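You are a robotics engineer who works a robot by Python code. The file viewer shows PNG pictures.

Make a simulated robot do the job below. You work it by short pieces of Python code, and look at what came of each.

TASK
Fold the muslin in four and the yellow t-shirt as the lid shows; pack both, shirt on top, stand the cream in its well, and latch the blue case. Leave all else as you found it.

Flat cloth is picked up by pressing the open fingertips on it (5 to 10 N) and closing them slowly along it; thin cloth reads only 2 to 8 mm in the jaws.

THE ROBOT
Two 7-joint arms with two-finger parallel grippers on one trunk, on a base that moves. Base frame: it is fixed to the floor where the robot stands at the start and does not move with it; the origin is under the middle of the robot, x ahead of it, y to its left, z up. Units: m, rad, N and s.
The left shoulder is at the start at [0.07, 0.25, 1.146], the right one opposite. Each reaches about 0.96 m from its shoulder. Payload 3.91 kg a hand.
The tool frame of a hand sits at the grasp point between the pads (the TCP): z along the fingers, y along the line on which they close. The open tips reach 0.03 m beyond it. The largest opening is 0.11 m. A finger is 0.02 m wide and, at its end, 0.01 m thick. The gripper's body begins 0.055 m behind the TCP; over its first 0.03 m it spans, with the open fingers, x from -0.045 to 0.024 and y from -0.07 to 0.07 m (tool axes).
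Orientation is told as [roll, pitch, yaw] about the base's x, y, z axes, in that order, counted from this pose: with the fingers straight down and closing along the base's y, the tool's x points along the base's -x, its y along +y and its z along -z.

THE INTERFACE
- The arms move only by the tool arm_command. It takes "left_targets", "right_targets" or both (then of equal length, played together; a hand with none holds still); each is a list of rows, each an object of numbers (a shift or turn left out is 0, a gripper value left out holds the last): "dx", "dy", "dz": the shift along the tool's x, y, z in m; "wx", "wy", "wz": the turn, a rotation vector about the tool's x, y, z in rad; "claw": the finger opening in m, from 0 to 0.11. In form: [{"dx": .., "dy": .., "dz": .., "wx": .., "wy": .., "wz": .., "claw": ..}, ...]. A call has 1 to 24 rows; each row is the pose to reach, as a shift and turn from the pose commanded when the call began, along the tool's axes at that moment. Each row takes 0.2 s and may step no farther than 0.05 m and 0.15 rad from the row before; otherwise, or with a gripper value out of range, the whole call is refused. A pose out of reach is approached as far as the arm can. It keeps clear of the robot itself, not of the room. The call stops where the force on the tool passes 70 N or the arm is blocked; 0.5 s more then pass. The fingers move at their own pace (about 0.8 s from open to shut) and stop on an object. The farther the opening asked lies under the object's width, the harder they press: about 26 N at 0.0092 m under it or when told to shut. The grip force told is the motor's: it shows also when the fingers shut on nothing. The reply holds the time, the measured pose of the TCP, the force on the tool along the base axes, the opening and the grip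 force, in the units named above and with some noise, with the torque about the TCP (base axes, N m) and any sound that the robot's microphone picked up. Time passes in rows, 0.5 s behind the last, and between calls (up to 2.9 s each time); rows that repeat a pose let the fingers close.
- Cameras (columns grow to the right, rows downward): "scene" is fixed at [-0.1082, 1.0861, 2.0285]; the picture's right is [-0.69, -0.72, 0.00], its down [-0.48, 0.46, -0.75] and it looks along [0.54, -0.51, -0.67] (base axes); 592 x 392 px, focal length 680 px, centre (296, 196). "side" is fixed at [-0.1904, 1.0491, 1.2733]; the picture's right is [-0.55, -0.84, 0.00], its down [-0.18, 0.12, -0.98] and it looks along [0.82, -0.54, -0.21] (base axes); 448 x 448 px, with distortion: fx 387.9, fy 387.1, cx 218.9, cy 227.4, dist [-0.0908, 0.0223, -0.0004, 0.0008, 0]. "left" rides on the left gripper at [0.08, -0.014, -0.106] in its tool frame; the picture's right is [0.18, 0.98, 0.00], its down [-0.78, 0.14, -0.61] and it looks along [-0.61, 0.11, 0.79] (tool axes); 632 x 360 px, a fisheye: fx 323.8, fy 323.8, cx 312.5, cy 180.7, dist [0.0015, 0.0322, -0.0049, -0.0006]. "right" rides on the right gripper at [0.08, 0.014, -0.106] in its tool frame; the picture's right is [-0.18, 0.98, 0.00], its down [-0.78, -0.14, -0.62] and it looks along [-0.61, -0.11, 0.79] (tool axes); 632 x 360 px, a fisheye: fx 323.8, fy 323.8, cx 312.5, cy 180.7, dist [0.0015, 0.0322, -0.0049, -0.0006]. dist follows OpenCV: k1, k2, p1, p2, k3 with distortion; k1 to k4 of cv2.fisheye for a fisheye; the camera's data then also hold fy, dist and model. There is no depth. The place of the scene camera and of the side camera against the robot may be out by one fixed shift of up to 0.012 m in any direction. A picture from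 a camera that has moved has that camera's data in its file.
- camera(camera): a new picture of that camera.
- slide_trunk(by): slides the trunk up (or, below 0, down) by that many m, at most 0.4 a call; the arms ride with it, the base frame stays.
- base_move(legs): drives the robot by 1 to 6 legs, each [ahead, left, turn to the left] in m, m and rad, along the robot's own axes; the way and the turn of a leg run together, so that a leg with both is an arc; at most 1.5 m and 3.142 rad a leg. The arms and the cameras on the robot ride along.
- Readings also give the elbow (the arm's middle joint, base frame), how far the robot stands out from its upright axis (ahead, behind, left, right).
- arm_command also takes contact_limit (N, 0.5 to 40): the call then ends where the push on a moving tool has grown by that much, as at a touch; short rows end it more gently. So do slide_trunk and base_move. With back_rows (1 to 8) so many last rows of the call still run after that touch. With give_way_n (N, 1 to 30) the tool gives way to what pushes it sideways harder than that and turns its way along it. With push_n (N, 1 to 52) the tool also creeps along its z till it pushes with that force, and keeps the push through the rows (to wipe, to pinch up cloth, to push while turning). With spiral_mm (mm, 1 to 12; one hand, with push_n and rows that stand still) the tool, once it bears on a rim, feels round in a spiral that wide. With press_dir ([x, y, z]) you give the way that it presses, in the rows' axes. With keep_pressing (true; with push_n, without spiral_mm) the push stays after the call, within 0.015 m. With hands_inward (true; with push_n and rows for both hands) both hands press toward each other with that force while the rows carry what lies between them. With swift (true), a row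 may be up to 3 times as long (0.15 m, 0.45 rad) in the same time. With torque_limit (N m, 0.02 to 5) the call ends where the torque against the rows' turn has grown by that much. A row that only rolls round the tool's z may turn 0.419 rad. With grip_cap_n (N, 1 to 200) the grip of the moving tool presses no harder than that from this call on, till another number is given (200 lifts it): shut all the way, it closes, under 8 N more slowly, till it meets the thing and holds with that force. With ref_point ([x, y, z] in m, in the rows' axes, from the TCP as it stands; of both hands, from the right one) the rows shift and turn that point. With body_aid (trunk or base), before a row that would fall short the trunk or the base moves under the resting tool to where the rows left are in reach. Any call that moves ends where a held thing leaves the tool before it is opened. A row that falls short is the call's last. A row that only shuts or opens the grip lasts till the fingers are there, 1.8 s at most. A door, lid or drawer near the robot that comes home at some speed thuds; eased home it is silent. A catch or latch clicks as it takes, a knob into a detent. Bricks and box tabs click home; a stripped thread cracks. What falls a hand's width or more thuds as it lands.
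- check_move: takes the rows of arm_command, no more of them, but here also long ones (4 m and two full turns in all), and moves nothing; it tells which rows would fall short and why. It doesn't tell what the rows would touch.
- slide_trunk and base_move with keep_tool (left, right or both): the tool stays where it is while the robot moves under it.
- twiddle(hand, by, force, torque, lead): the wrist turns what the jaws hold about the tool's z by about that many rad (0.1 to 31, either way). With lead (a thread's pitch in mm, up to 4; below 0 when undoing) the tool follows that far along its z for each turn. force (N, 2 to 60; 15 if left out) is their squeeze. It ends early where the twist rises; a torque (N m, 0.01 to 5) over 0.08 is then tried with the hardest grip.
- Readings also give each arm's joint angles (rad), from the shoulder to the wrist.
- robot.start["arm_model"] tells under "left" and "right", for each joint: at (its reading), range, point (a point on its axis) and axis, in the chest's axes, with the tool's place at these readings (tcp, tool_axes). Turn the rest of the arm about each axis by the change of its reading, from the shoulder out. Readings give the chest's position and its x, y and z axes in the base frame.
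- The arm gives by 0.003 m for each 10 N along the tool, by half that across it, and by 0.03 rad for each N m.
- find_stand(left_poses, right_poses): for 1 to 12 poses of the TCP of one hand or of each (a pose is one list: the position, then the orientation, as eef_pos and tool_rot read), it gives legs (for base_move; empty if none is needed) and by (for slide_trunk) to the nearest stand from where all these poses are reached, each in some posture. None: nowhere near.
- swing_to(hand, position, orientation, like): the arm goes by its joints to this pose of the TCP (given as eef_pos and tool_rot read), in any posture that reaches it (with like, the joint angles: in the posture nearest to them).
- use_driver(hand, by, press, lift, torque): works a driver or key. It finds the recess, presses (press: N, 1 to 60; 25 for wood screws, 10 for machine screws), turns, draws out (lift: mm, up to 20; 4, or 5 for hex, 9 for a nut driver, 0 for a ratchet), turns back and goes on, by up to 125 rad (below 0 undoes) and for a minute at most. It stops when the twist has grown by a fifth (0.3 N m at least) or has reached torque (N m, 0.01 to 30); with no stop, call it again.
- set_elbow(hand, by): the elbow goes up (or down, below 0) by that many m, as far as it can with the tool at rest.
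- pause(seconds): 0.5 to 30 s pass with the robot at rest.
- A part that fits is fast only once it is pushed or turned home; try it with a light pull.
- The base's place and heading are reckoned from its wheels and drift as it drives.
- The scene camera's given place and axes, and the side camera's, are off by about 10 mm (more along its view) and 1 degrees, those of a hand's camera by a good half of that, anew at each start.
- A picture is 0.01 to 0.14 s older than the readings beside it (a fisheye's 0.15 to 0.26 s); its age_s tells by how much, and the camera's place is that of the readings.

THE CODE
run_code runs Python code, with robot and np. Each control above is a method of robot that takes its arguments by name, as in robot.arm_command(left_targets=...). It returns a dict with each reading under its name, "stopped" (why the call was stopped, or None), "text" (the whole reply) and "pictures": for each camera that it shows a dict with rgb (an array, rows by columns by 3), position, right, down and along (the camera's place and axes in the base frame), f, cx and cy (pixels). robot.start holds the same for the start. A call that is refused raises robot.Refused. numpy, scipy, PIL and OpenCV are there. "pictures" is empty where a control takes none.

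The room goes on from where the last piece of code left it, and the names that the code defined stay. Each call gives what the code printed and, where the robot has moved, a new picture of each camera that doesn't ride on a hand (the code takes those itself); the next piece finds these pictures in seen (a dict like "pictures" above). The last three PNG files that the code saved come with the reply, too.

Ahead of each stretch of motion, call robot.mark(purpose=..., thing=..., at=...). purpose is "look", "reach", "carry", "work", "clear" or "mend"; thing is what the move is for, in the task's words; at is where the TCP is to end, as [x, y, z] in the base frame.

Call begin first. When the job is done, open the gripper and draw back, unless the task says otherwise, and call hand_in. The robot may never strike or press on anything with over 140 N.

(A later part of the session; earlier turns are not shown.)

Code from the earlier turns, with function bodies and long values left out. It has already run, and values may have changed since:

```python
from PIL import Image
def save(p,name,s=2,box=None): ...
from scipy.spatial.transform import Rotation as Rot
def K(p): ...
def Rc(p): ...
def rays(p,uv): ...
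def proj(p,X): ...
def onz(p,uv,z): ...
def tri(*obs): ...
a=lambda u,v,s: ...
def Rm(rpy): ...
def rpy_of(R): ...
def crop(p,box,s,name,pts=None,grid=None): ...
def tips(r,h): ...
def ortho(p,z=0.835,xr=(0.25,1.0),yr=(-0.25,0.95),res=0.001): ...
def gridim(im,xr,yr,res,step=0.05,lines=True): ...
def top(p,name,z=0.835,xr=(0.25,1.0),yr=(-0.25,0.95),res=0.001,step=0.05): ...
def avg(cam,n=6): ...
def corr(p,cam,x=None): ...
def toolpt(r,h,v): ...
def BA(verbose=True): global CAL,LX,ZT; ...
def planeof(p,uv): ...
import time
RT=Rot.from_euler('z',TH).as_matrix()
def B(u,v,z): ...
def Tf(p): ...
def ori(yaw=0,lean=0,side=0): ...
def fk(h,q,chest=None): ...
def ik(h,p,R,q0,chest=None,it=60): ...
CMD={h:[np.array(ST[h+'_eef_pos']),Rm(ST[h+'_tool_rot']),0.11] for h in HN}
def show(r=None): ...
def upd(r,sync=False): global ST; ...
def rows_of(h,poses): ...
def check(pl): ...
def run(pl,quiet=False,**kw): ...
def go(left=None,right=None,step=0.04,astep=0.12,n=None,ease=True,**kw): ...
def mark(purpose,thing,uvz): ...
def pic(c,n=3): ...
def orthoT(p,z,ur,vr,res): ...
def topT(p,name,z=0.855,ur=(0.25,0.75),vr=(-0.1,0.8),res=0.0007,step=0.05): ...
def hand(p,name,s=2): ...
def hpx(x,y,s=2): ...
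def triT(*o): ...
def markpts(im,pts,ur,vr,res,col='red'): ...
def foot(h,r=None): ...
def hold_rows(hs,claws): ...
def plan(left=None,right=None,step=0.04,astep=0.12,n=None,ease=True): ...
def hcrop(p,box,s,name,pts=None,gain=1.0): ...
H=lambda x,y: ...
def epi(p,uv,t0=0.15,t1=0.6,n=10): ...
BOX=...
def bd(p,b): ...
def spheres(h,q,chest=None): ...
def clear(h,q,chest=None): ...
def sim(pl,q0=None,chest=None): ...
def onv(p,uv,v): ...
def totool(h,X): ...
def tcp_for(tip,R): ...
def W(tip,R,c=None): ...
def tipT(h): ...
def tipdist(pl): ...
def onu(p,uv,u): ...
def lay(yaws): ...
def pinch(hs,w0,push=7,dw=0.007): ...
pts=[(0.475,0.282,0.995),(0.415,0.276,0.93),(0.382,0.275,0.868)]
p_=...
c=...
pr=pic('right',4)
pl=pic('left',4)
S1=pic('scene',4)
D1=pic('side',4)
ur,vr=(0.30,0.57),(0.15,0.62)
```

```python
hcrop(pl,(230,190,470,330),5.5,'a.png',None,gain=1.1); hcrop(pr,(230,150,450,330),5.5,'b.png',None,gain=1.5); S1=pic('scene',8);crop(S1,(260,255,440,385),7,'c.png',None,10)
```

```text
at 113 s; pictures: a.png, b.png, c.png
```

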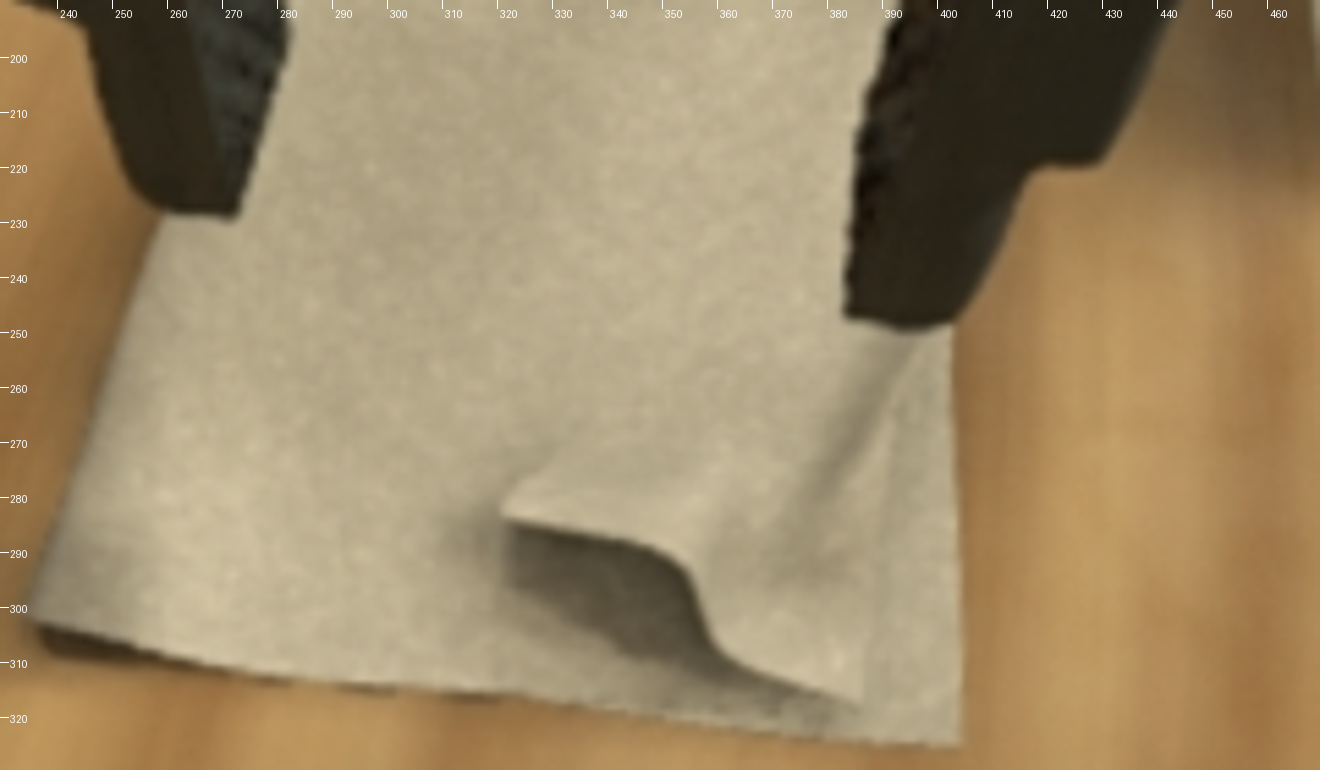

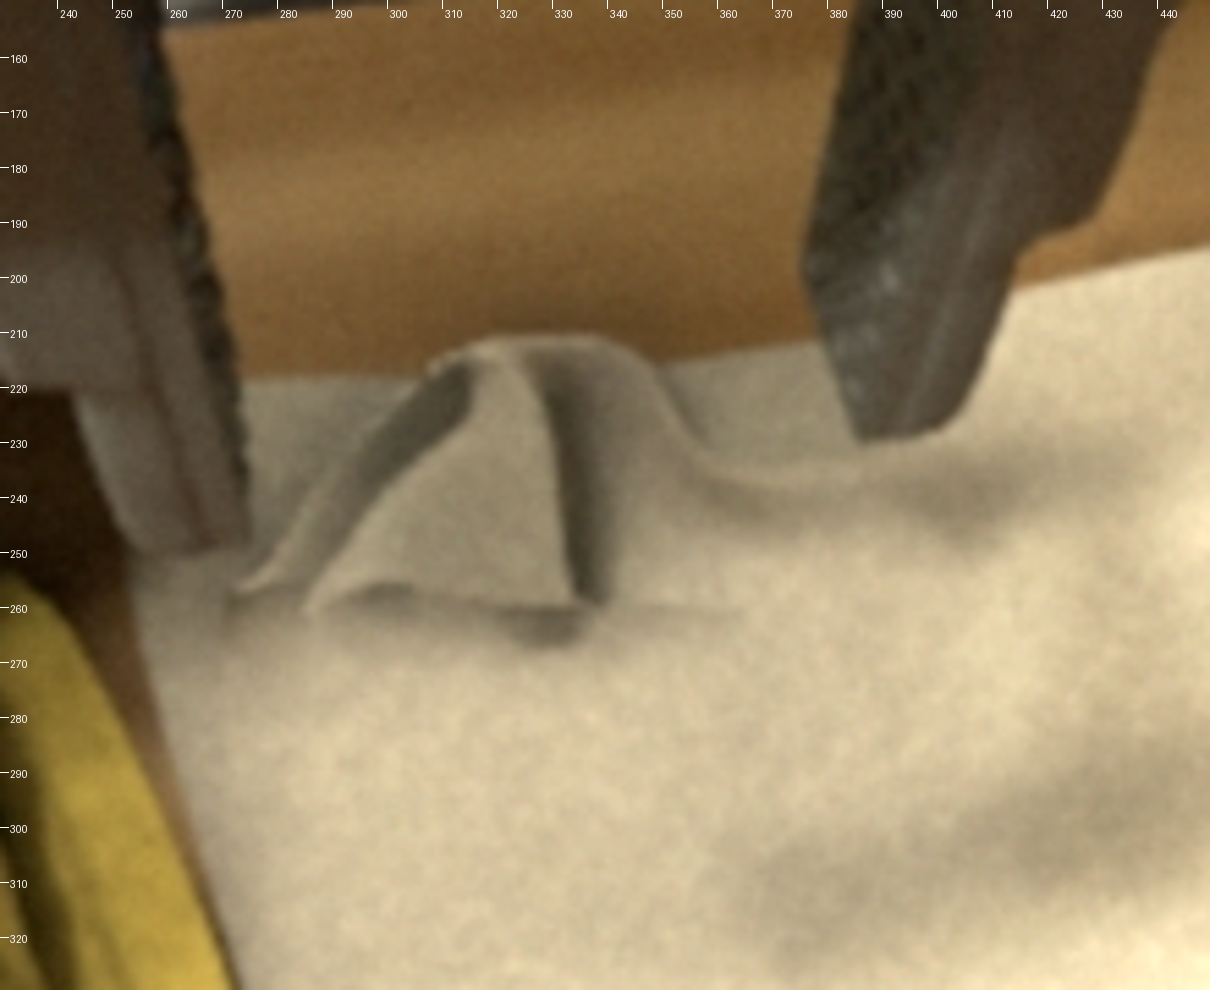

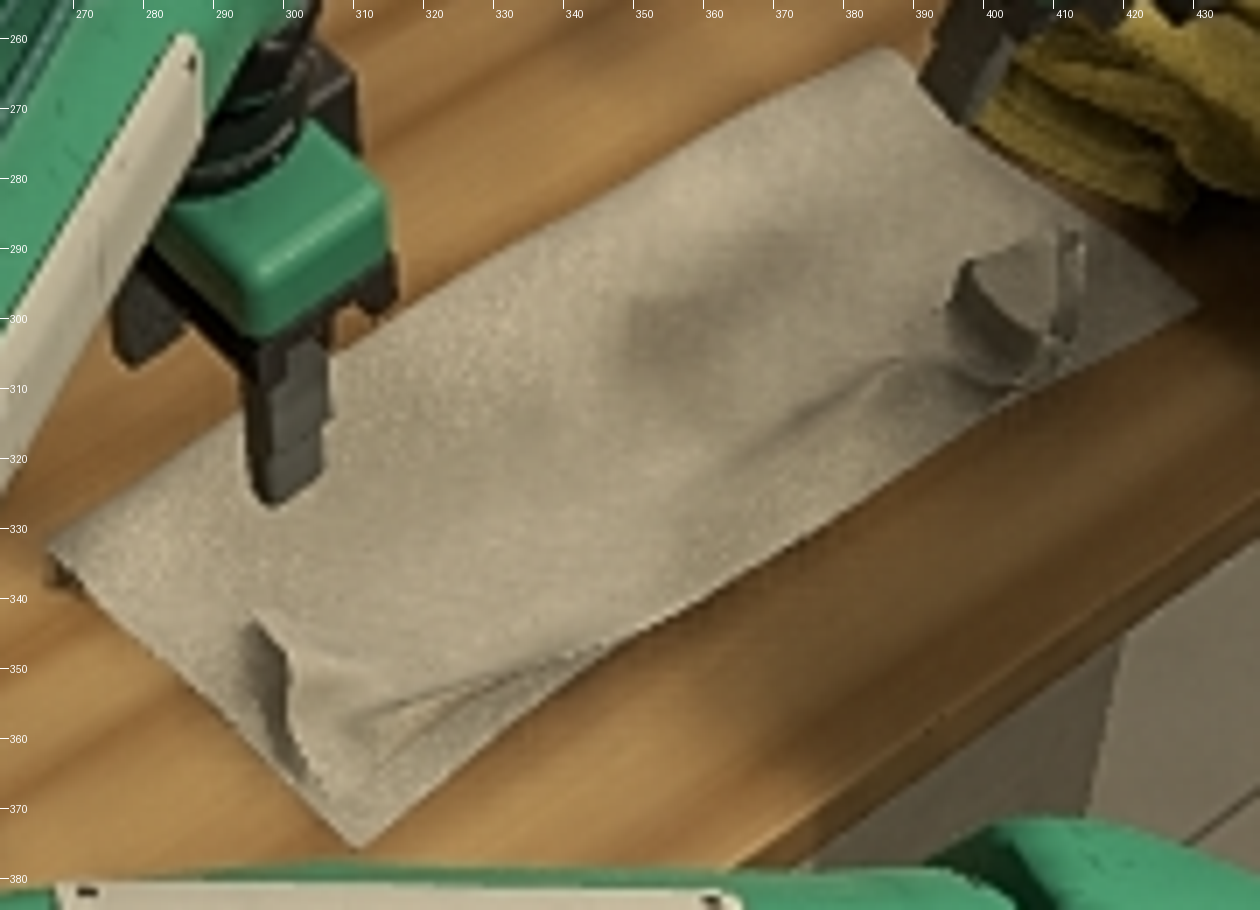

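```python
def chest_at(u,v,hd,z): return (B(u,v,z),RT@Rot.from_euler('z',np.radians(hd)).as_matrix())
def selfclear(ql,qr,ch):
    a_=spheres('left',ql,ch);b_=spheres('right',qr,ch)
    A=np.array([x[0] for x in a_]);Bb=np.array([x[0] for x in b_]);ra=np.array([x[1] for x in a_]);rb=np.array([x[1] for x in b_])
    Dm=np.linalg.norm(A[:,None]-Bb[None],axis=2)-ra[:,None]-rb[None]; i,j=np.unravel_index(Dm.argmin(),Dm.shape)
    return Dm[i,j],a_[i][2],b_[j][2]
# analytic family of elbow positions (position only, fast)
LU,LF=0.400,0.372
def elbows(s,w,n=24):
    d=w-s;Ld=np.linalg.norm(d)
    if Ld>LU+LF-0.008 or Ld<0.25: return None
    e=d/Ld; a_=(LU**2-LF**2+Ld**2)/(2*Ld); r=np.sqrt(LU**2-a_**2)
    up=np.array([0,0,1.])-e*e[2]; up/=np.linalg.norm(up); lf=np.cross(up,e)
    return s+a_*e,r,up,lf
BX={k:(np.array(b[0]),np.array(b[1])) for k,b in BOX.items()}
def envclear(P_,R_): return min((np.linalg.norm(np.maximum(np.maximum(lo-P_,P_-hi),0),axis=-1)-R_).min() for k,(lo,hi) in BX.items())
def armbest(h,s,w,z):
    E=elbows(s,w)
    if E is None: return -1,None
    c,r,up,lf=E; best=(-1,None)
    for ang in np.radians(np.arange(-10,75,10)):
        e=c+r*(np.cos(ang)*lf*(1 if h=='left' else -1)+np.sin(ang)*up)
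        f=(w-e)/LF
        if np.arccos(np.clip(f@z,-1,1))>1.95: continue
        P_=np.r_[[s+(e-s)*k for k in(0,.3,.6,.85)],[e],[e+(w-e)*k for k in np.linspace(.15,1,8)]]; R_=np.r_[.07,.055,.055,.055,.072,[.052]*7,.058]
        cl=envclear(P_,R_)
        if cl>best[0]: best=(cl,np.degrees(ang))
    return best
def evalbase(u,v,hd,z,targets):
    Rb=Rot.from_euler('z',np.radians(hd)).as_matrix(); worst=1;info=[]
    for h,tip,R in targets:
        s=np.array([u,v,z])+Rb@[0.066,0.25 if h=='left' else -0.25,0]; zt=Tf(R[:,2]); w=np.array(tip)-0.22*zt
        cl,ang=armbest(h,s,w,zt); worst=min(worst,cl); info.append((round(cl,3),ang))
        if worst<-0.02: break
    return worst,info
opts={'v-edge, far hi->near lo':[('left',(0.80,0.885,1.04),ori(0,25,-3)),('right',(0.80,0.785,1.04),ori(0,25,15)),('left',(0.68,0.885,0.865),ori(0,-10,-3)),('right',(0.68,0.785,0.865),ori(0,0,15))],
'v-edge, near hi->far lo':[('left',(0.66,0.885,1.04),ori(0,10,-3)),('right',(0.66,0.785,1.04),ori(0,10,15)),('left',(0.80,0.885,0.865),ori(0,15,-3)),('right',(0.80,0.785,0.865),ori(0,15,15))],
'u-edge L near, R far':[('left',(0.68,0.89,1.04),ori(0,8,0)),('right',(0.785,0.89,1.04),ori(0,-3,30)),('left',(0.68,0.765,0.865),ori(0,8,0)),('right',(0.785,0.765,0.865),ori(0,-3,15))],
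'u-edge L far, R near':[('right',(0.68,0.89,1.04),ori(0,10,25)),('left',(0.785,0.89,1.04),ori(0,0,0)),('right',(0.68,0.765,0.865),ori(0,10,15)),('left',(0.785,0.765,0.865),ori(0,0,-10))]}
t0=time.time()
for k,tg in opts.items():
    res=[]
    for u in np.arange(0.0,0.21,0.04):
      for v in np.arange(0.3,0.71,0.05):
        for hd in(0,10,20,30,40):
          for z in(1.15,1.25,1.35):
            c,info=evalbase(u,v,hd,z,tg); res.append((round(c,3),round(u,2),round(v,2),hd,z,info))
    res.sort(key=lambda x:-x[0]); print(k); [print('  ',x) for x in res[:4]]
print(time.time()-t0)
```

```text
v-edge, far hi->near lo
   (np.float64(0.04), np.float64(0.16), np.float64(0.4), 0, 1.15, [(np.float64(0.051), np.float64(59.99999999999999)), (np.float64(0.078), np.float64(-10.0)), (np.float64(0.04), np.float64(70.0)), (np.float64(0.102), np.float64(-10.0))])
   (np.float64(0.04), np.float64(0.2), np.float64(0.4), 0, 1.15, [(np.float64(0.046), np.float64(59.99999999999999)), (np.float64(0.078), np.float64(-10.0)), (np.float64(0.04), np.float64(70.0)), (np.float64(0.102), np.float64(-10.0))])
   (np.float64(0.04), np.float64(0.2), np.float64(0.4), 10, 1.15, [(np.float64(0.046), np.float64(59.99999999999999)), (np.float64(0.078), np.float64(-10.0)), (np.float64(0.04), np.float64(70.0)), (np.float64(0.102), np.float64(-10.0))])
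   (np.float64(0.038), np.float64(0.2), np.float64(0.35), 20, 1.25, [(np.float64(0.038), np.float64(50.0)), (np.float64(0.078), np.float64(-10.0)), (np.float64(0.04), np.float64(70.0)), (np.float64(0.102), np.float64(-10.0))])
v-edge, near hi->far lo
   (np.float64(0.038), np.float64(0.16), np.float64(0.4), 10, 1.15, [(np.float64(0.054), np.float64(70.0)), (np.float64(0.153), np.float64(-10.0)), (np.float64(0.039), np.float64(70.0)), (np.float64(0.038), np.float64(-10.0))])
   (np.float64(0.038), np.float64(0.16), np.float64(0.4), 20, 1.25, [(np.float64(0.039), np.float64(70.0)), (np.float64(0.147), np.float64(-10.0)), (np.float64(0.039), np.float64(70.0)), (np.float64(0.038), np.float64(-10.0))])
   (np.float64(0.038), np.float64(0.16), np.float64(0.45), 10, 1.15, [(np.float64(0.054), np.float64(70.0)), (np.float64(0.153), np.float64(-10.0)), (np.float64(0.039), np.float64(70.0)), (np.float64(0.038), np.float64(-10.0))])
   (np.float64(0.038), np.float64(0.2), np.float64(0.35), 10, 1.15, [(np.float64(0.054), np.float64(59.99999999999999)), (np.float64(0.153), np.float64(-10.0)), (np.float64(0.039), np.float64(70.0)), (np.float64(0.038), np.float64(-10.0))])
u-edge L near, R far
   (np.float64(-0.014), np.float64(0.0), np.float64(0.55), 30, 1.15, [(np.float64(0.049), np.float64(70.0)), (np.float64(-0.005), np.float64(-10.0)), (np.float64(0.044), np.float64(70.0)), (np.float64(-0.014), np.float64(-10.0))])
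   (np.float64(-0.014), np.float64(0.0), np.float64(0.55), 30, 1.25, [(np.float64(0.044), np.float64(70.0)), (np.float64(-0.005), np.float64(-10.0)), (np.float64(0.049), np.float64(70.0)), (np.float64(-0.014), np.float64(-10.0))])
   (np.float64(-0.014), np.float64(0.0), np.float64(0.6), 20, 1.15, [(np.float64(0.001), np.float64(70.0)), (np.float64(-0.005), np.float64(-10.0)), (np.float64(0.038), np.float64(70.0)), (np.float64(-0.014), np.float64(-10.0))])
   (np.float64(-0.014), np.float64(0.0), np.float64(0.6), 20, 1.25, [(np.float64(-0.003), np.float64(70.0)), (np.float64(-0.005), np.float64(-10.0)), (np.float64(0.043), np.float64(70.0)), (np.float64(-0.014), np.float64(-10.0))])
u-edge L far, R near
   (np.float64(-0.003), np.float64(0.0), np.float64(0.55), 0, 1.25, [(np.float64(0.108), np.float64(-10.0)), (np.float64(0.023), np.float64(70.0)), (np.float64(0.122), np.float64(-10.0)), (np.float64(-0.003), np.float64(29.999999999999996))])
   (np.float64(-0.003), np.float64(0.0), np.float64(0.6), 0, 1.15, [(np.float64(0.108), np.float64(-10.0)), (np.float64(0.023), np.float64(70.0)), (np.float64(0.122), np.float64(-10.0)), (np.float64(-0.003), np.float64(50.0))])
   (np.float64(-0.003), np.float64(0.0), np.float64(0.6), 0, 1.25, [(np.float64(0.108), np.float64(-10.0)), (np.float64(0.018), np.float64(70.0)), (np.float64(0.122), np.float64(-10.0)), (np.float64(-0.003), np.float64(29.999999999999996))])
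   (np.float64(-0.003), np.float64(0.0), np.float64(0.65), 0, 1.15, [(np.float64(0.108), np.float64(-10.0)), (np.float64(-0.003), np.float64(70.0)), (np.float64(0.122), np.float64(-10.0)), (np.float64(-0.003), np.float64(50.0))])
7.78869104385376
at 113 s; pictures: none, as the robot has not moved
```

```python
D1=pic('side',8)
print('D tip',triT((pl,H(320.5,283)),(S1,(295.5,343))), triT((pl,H(320.5,283)),(D1,(254.5,315))))
print('D kink',triT((pl,H(353,290)),(S1,(300.3,349))))
print('D low',triT((pl,H(361,310)),(S1,(301,362))), triT((pl,H(386,317)),(S1,(305.5,368))))
print('A tip',triT((pr,H(285,260.5)),(S1,(410.5,287.5))))
print('A ridge far',triT((pr,H(333.5,260)),(S1,(396.5,292))))
print('A ridge near',triT((pr,H(320,215)),(S1,(409.5,303))))
print('A right fold',triT((pr,H(273,257)),(S1,(414,287.5))))
crop(D1,(325,285,380,325),20,'a.png',None,5); crop(S1,(380,275,435,320),20,'b.png',None,5); hcrop(pl,(330,100,500,200),6,'c.png',None,1.4)
```

```text
D tip (array([0.4363, 0.532 , 0.8677]), [0.0006, 0.0006]) (array([0.4358, 0.5322, 0.8714]), [0.0007, 0.0007])
D kink (array([0.4107, 0.5398, 0.8823]), [0.0008, 0.0008])
D low (array([0.4004, 0.545 , 0.8543]), [0.0015, 0.0015]) (array([0.3804, 0.5499, 0.8607]), [0.0011, 0.0011])
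A tip (array([0.3952, 0.2428, 0.8709]), [0.0022, 0.0022])
A ridge far (array([0.4021, 0.279 , 0.876 ]), [0.0014, 0.0014])
A ridge near (array([0.3647, 0.2757, 0.8717]), [0.0013, 0.0013])
A right fold (array([0.3912, 0.2344, 0.8684]), [0.0015, 0.0015])
at 113 s; pictures: a.png, b.png, c.png
```

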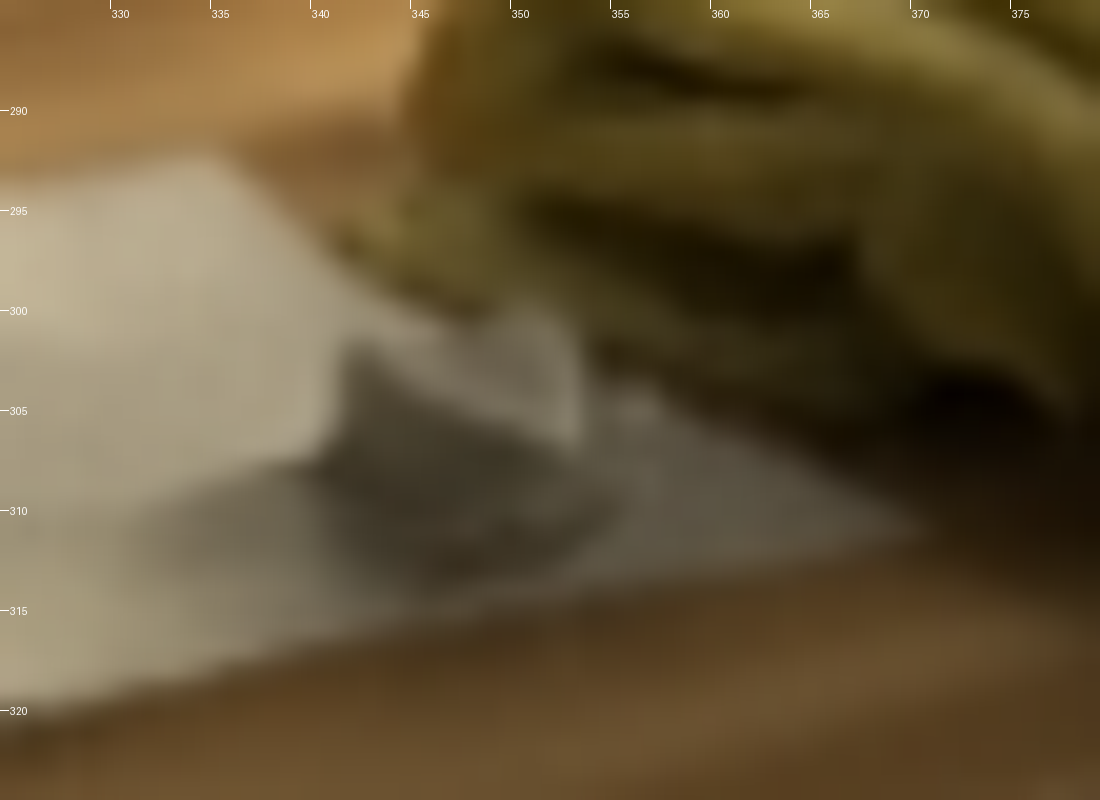

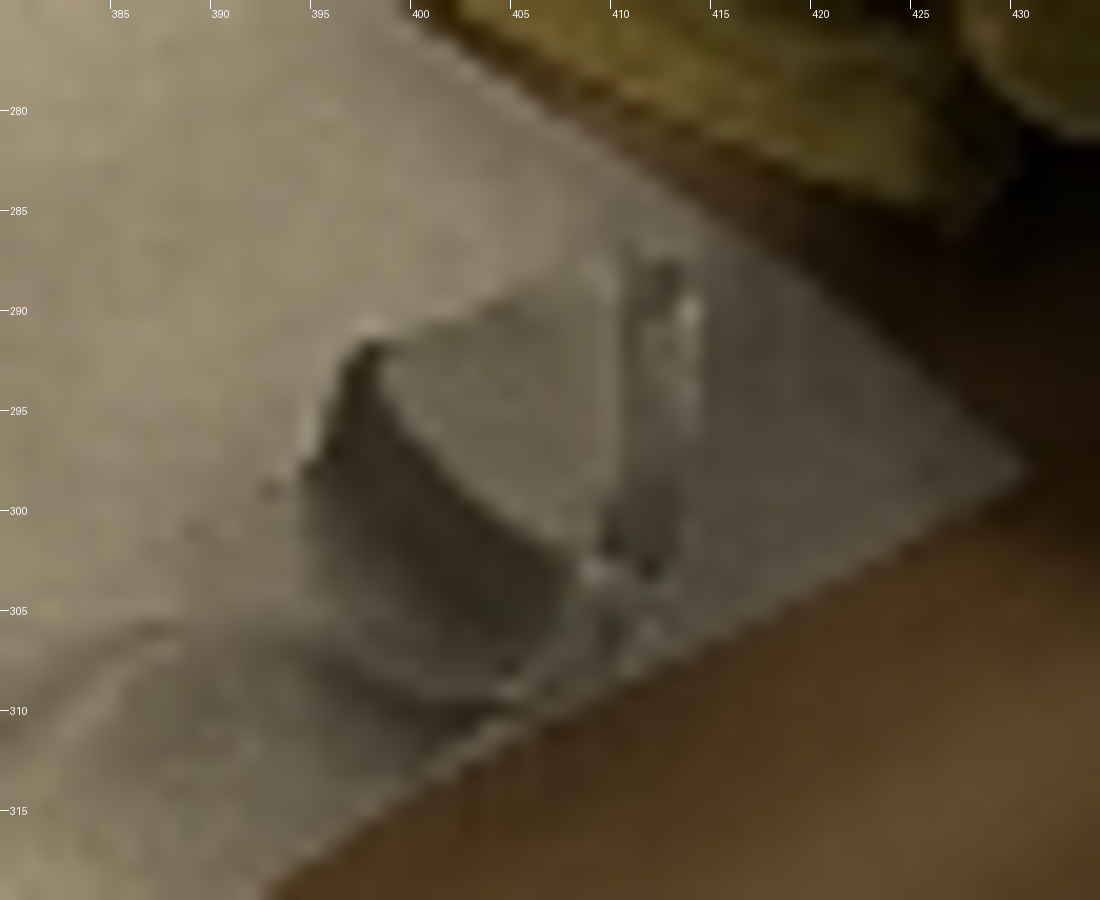

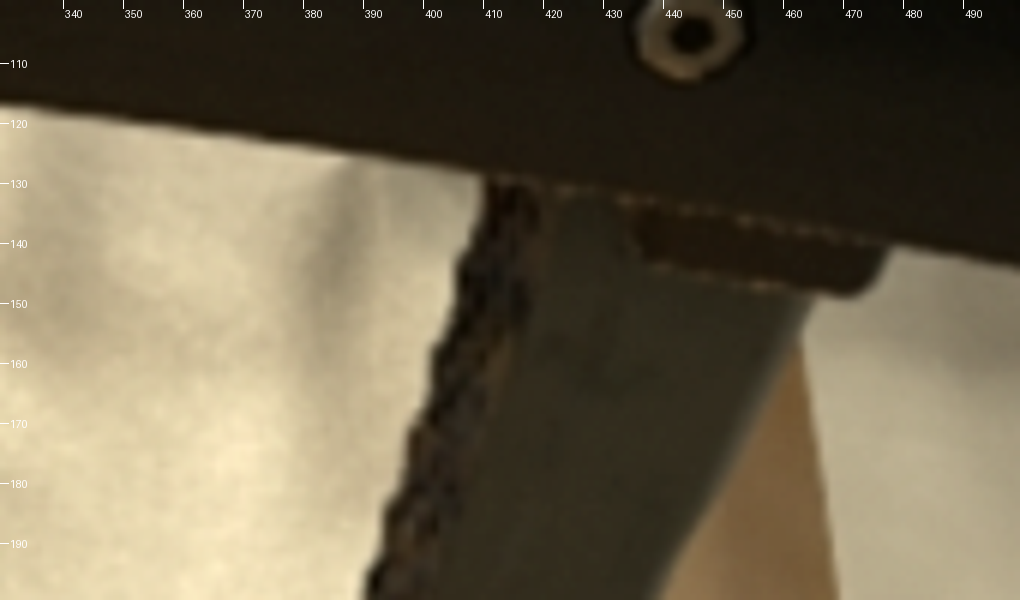

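```python
mark('mend','muslin',(0.425,0.533,0.899))
p_=plan(left=[W((0.43,0.565,0.94),ori(-30,0,-35),0.04),W((0.425,0.548,0.884),ori(0,0,-55),0.036)],
        right=[W((0.399,0.268,0.93),ori(-180,6),0.056),W((0.399,0.266,0.895),ori(-180,0),0.056)],step=0.025,astep=0.135)
c=check(p_);sim(p_);run(p_)
pl=pic('left',4);pr=pic('right',4)
hcrop(pl,(200,110,520,360),4,'a.png',[B(0.436,0.532,0.870),B(0.411,0.54,0.882)],1.2);hcrop(pr,(200,110,520,360),4,'b.png',[B(0.395,0.243,0.871),B(0.402,0.279,0.876)],1.4)
```

```text
check: every row is in reach
left elbow end [0.135 0.914 1.147] q [ 1.67  1.33 -2.06  1.95  2.52 -0.85  0.02] err 0.0002 {'bin': (0.025, 'fore'), 'wall': (0.021, 'elbow'), 'table': (0.028, 'body')}
right elbow end [ 0.398 -0.07   1.272] q [ 1.92  0.3  -2.02  2.04 -1.4   1.12  1.63] err 0.0001 {}
  | left joints allow a turn about the tool's z of: [3.142, -3.142] / right joints allow a turn about the tool's z of: [1.396, -4.538]
t 116.5 stopped None
  left uvz [0.4249 0.5715 0.9025] rpyT [-54.9   0.4   0.4] w 0.0378 g 0.1 F [-0.8, 0.6, 0.4] elb [0.131 0.915 1.148] q [1.67, 1.34, -2.05, 1.97, 2.5, -0.85, 0.05]
  right uvz [0.398 0.266 0.923] rpyT [  0.1  -0.2 179.9] w 0.0564 g 0.0 F [-0.1, 0.0, -0.1] elb [ 0.398 -0.071  1.272] q [1.92, 0.31, -2.02, 2.05, -1.4, 1.12, 1.64]
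at 116 s; pictures: scene, side, a.png, b.png
```

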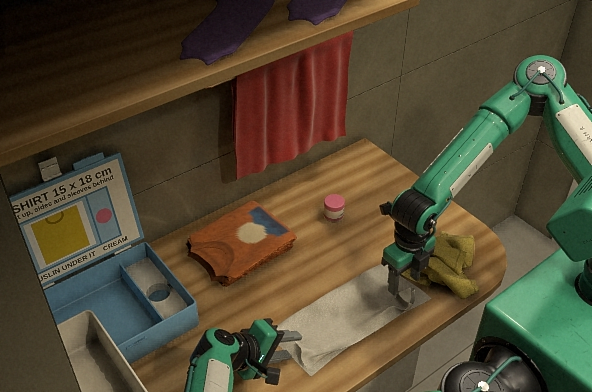

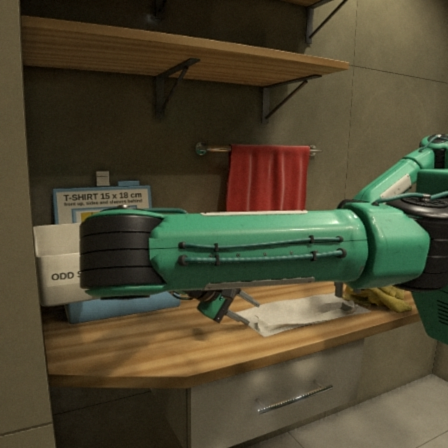

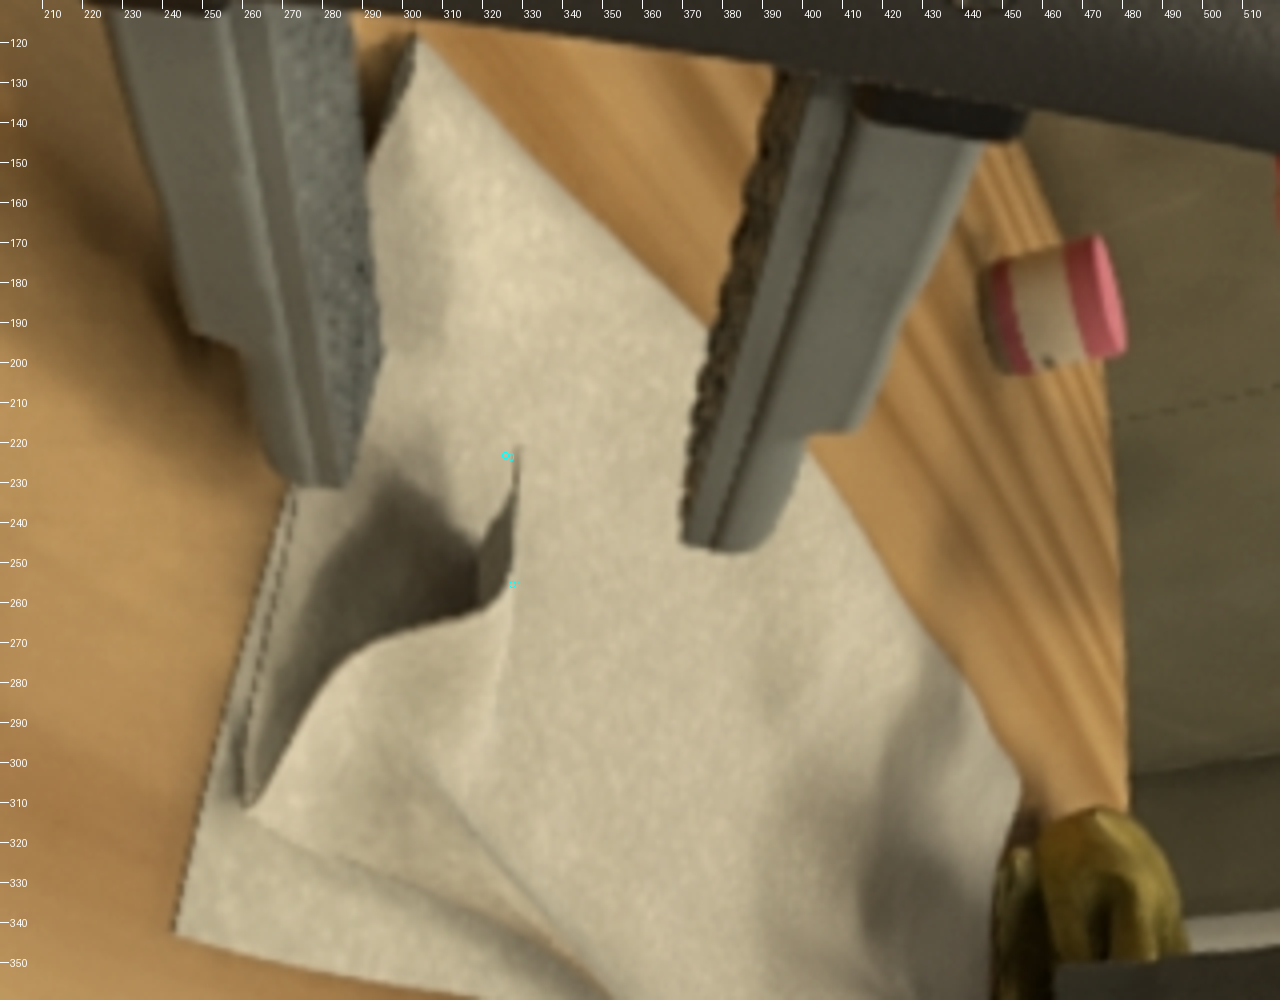

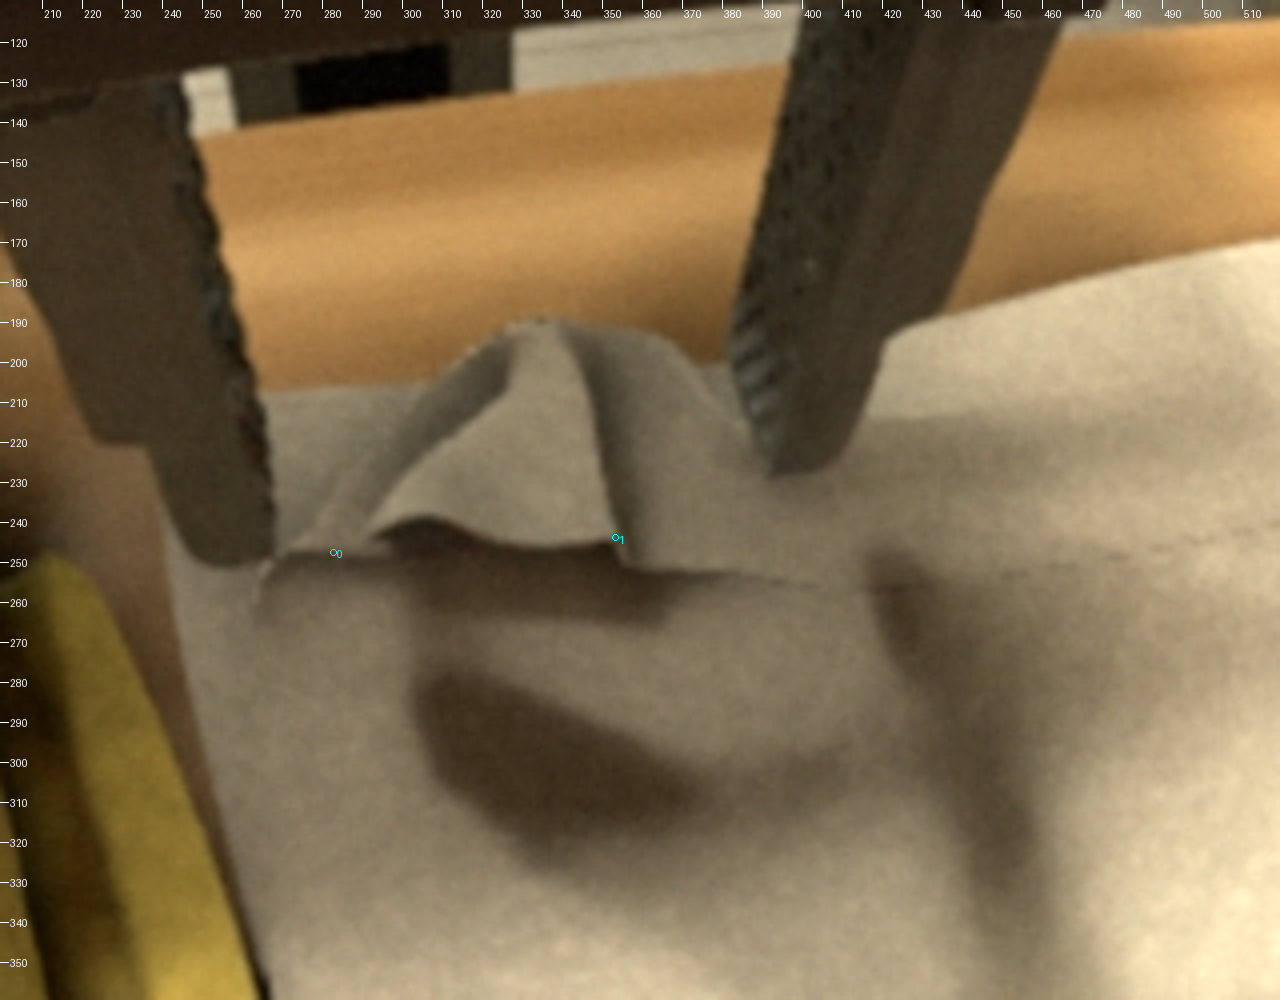

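```python
go(left=[W((0.425,0.53,0.8835),None or ori(0,0,-55),0.036),W((0.425,0.508,0.8835),ori(0,0,-55),0.036)],
   right=[W((0.399,0.269,0.878),ori(-180),0.049),W((0.399,0.269,0.8645),ori(-180),0.049)],step=0.012,quiet=True)
pl=pic('left',2);pr=pic('right',2)
a1=hcrop(pl,(220,140,440,330),3,None,None,1.2);a2=hcrop(pr,(220,140,440,330),3,None,None,1.4)
go(left=[W((0.425,0.512,0.878),ori(0,0,-55),0.018),W((0.425,0.514,0.875),ori(0,0,-55),0.0),W((0.425,0.514,0.875),ori(0,0,-55),0.0)],
   right=[W((0.399,0.269,0.8645),ori(-180),0.024),W((0.399,0.269,0.8645),ori(-180),0.0),W((0.399,0.269,0.8645),ori(-180),0.0)],n=7,ease=False)
pl=pic('left',2);pr=pic('right',2)
a3=hcrop(pl,(220,140,440,330),3,None,None,1.2);a4=hcrop(pr,(220,140,440,330),3,None,None,1.4)
def tile(ims,name,cols=2):
    w=max(i.width for i in ims);h=max(i.height for i in ims);rows=(len(ims)+cols-1)//cols
    T_=Image.new('RGB',(w*cols,h*rows))
    for k,i in enumerate(ims): T_.paste(i,((k%cols)*w,(k//cols)*h))
    T_.save(name)
tile([a1,a2,a3,a4],'a.png')
```

```text
| left joints allow a turn about the tool's z of: [3.316, -3.142] / right joints allow a turn about the tool's z of: [1.745, -4.538]
  | left joints allow a turn about the tool's z of: [3.142, -3.142] / right joints allow a turn about the tool's z of: [1.745, -4.538]
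t 120.1 stopped None
  left uvz [0.4253 0.5385 0.893 ] rpyT [-55.    0.1   0.4] w 0.0018 g 26.0 F [-0.9, 0.6, 0.4] elb [0.155 0.907 1.148] q [1.67, 1.28, -2.09, 2.0, 2.5, -0.75, 0.07]
  right uvz [0.3983 0.2688 0.8923] rpyT [  0.4  -0.2 179.9] w 0.0022 g 25.4 F [-0.3, 0.2, -0.3] elb [ 0.406 -0.059  1.257] q [1.89, 0.27, -2.07, 2.03, -1.46, 1.09, 1.66]
at 120 s; pictures: scene, side, a.png
```

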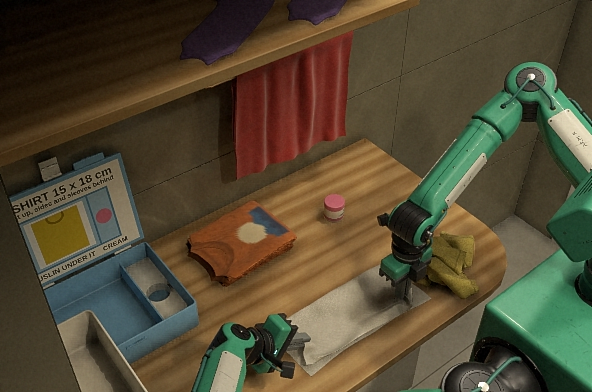

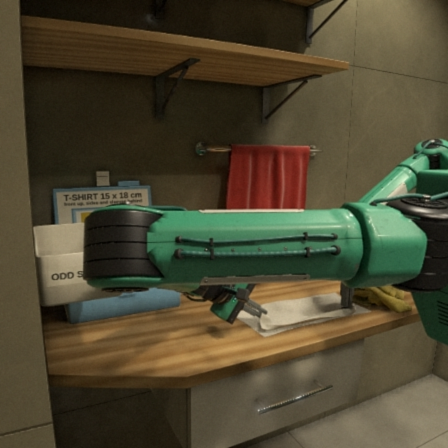

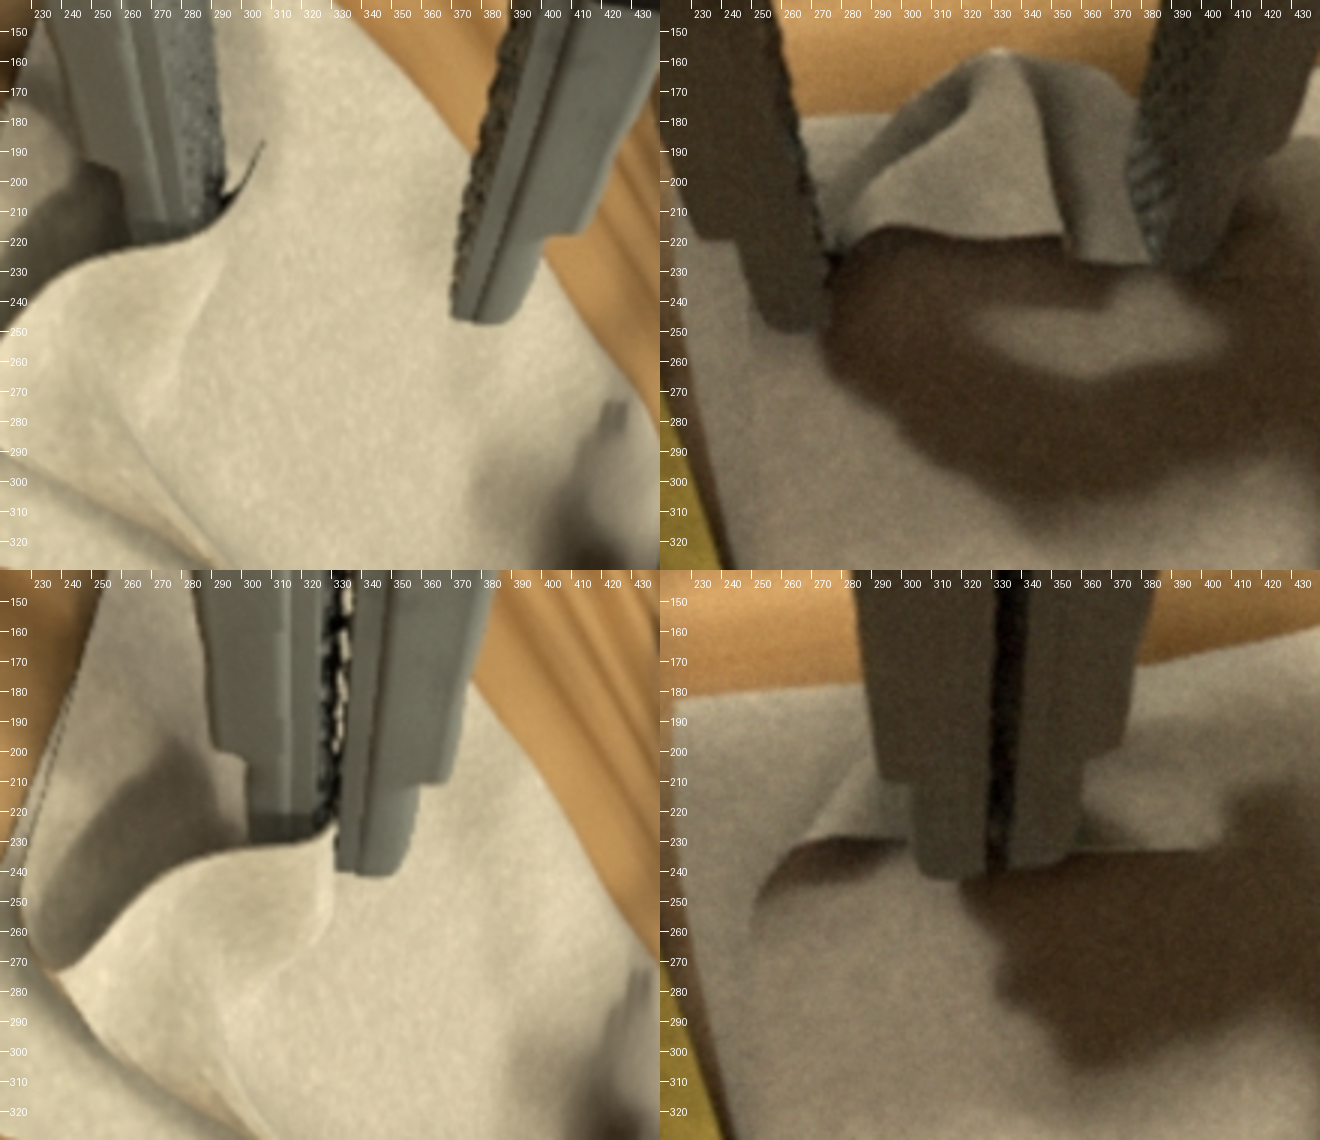

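```python
print('bracket',onu(D1,[a(528,390,3.3),a(528,255,3.3)],0.88), onv(D1,[a(655,197,3.3),a(615,225,3.3),a(540,360,3.3)],0.62))
BOX['bracket']=([0.56,0.60,1.45],[0.9,0.66,1.5])
mark('mend','muslin',(0.60,0.305,1.215))
pts=[(0.415,0.272,0.90),(0.47,0.282,1.0),(0.56,0.297,1.11),(0.612,0.305,1.19)]
p_=plan(right=[W(p,ori(-180,l),0) for p,l in zip(pts,[2,10,20,25])],
        left=[W((p[0]+du,p[1]+dv,p[2]+dz),ori(0,l,s),0) for p,du,dv,dz,l,s in zip(pts,[0.02,0.008,0,0],[0.25,0.258,0.262,0.262],[0.01,0,0,0],[2,10,20,25],[-45,-28,-18,-15])],step=0.028)
print(tipdist(p_));c=check(p_);sim(p_)
```

```text
bracket [[0.88   0.6169 1.3592]
 [0.88   0.6166 1.4819]] [[0.5876 0.62   1.4799]
 [0.6626 0.62   1.4725]
 [0.8372 0.62   1.3832]]
[0.248 0.25  0.252 0.253 0.255 0.257 0.258 0.259 0.26  0.261 0.262 0.262
 0.262 0.262 0.262 0.262]
check: every row is in reach
left elbow end [0.221 0.832 1.319] q [ 2.32  0.89 -2.01  1.63  1.97 -1.21  0.67] err 0.0 {'bin': (0.036, 'fore'), 'wall': (0.028, 'elbow'), 'shelf': (0.05, 'wrist'), 'table': (0.042, 'body'), 'bracket': (0.021, 'wrist')}
right elbow end [ 0.35  -0.025  1.381] q [ 2.22  0.19 -1.84  1.41 -1.32  1.39  1.18] err 0.0 {'shelf': (0.043, 'wrist')}
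at 120 s; pictures: scene, side
```

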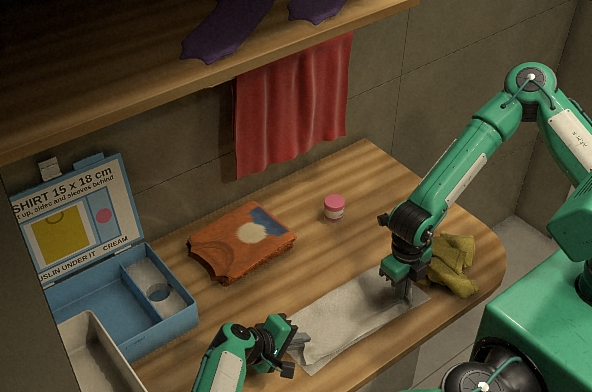

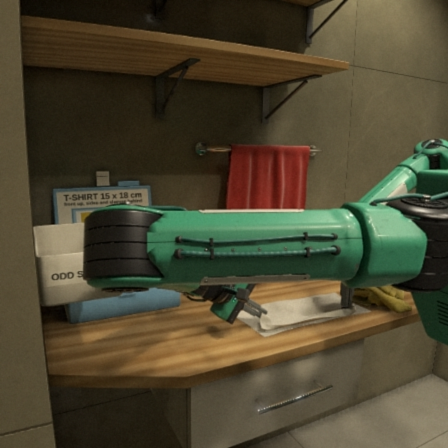

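```python
BOX['bracket']=([0.58,0.60,1.47],[0.9,0.635,1.5]);BOX['strut']=([0.74,0.605,1.36],[0.9,0.63,1.5])
run(p_)
pr=pic('right',3);pl=pic('left',3);S1=pic('scene',4);D1=pic('side',4)
hand(pr,'a.png');hand(pl,'b.png');crop(D1,(170,150,400,370),4.5,'c.png',None,10)
```

```text
| left joints allow a turn about the tool's z of: [3.665, -2.443] / right joints allow a turn about the tool's z of: [2.094, -4.189]
t 123.9 stopped None
  left uvz [0.6011 0.5751 1.2164] rpyT [-16.  -24.5   3.7] w 0.0018 g 26.0 F [-0.7, 0.0, 0.0] elb [0.221 0.833 1.318] q [2.32, 0.9, -1.99, 1.64, 1.96, -1.23, 0.68]
  right uvz [0.5988 0.3064 1.2144] rpyT [  0.2  24.9 179.8] w 0.0022 g 25.3 F [-0.2, 0.3, 0.0] elb [ 0.35  -0.027  1.382] q [2.22, 0.2, -1.83, 1.43, -1.33, 1.39, 1.2]
at 125 s; pictures: scene, side, a.png, b.png, c.png
```

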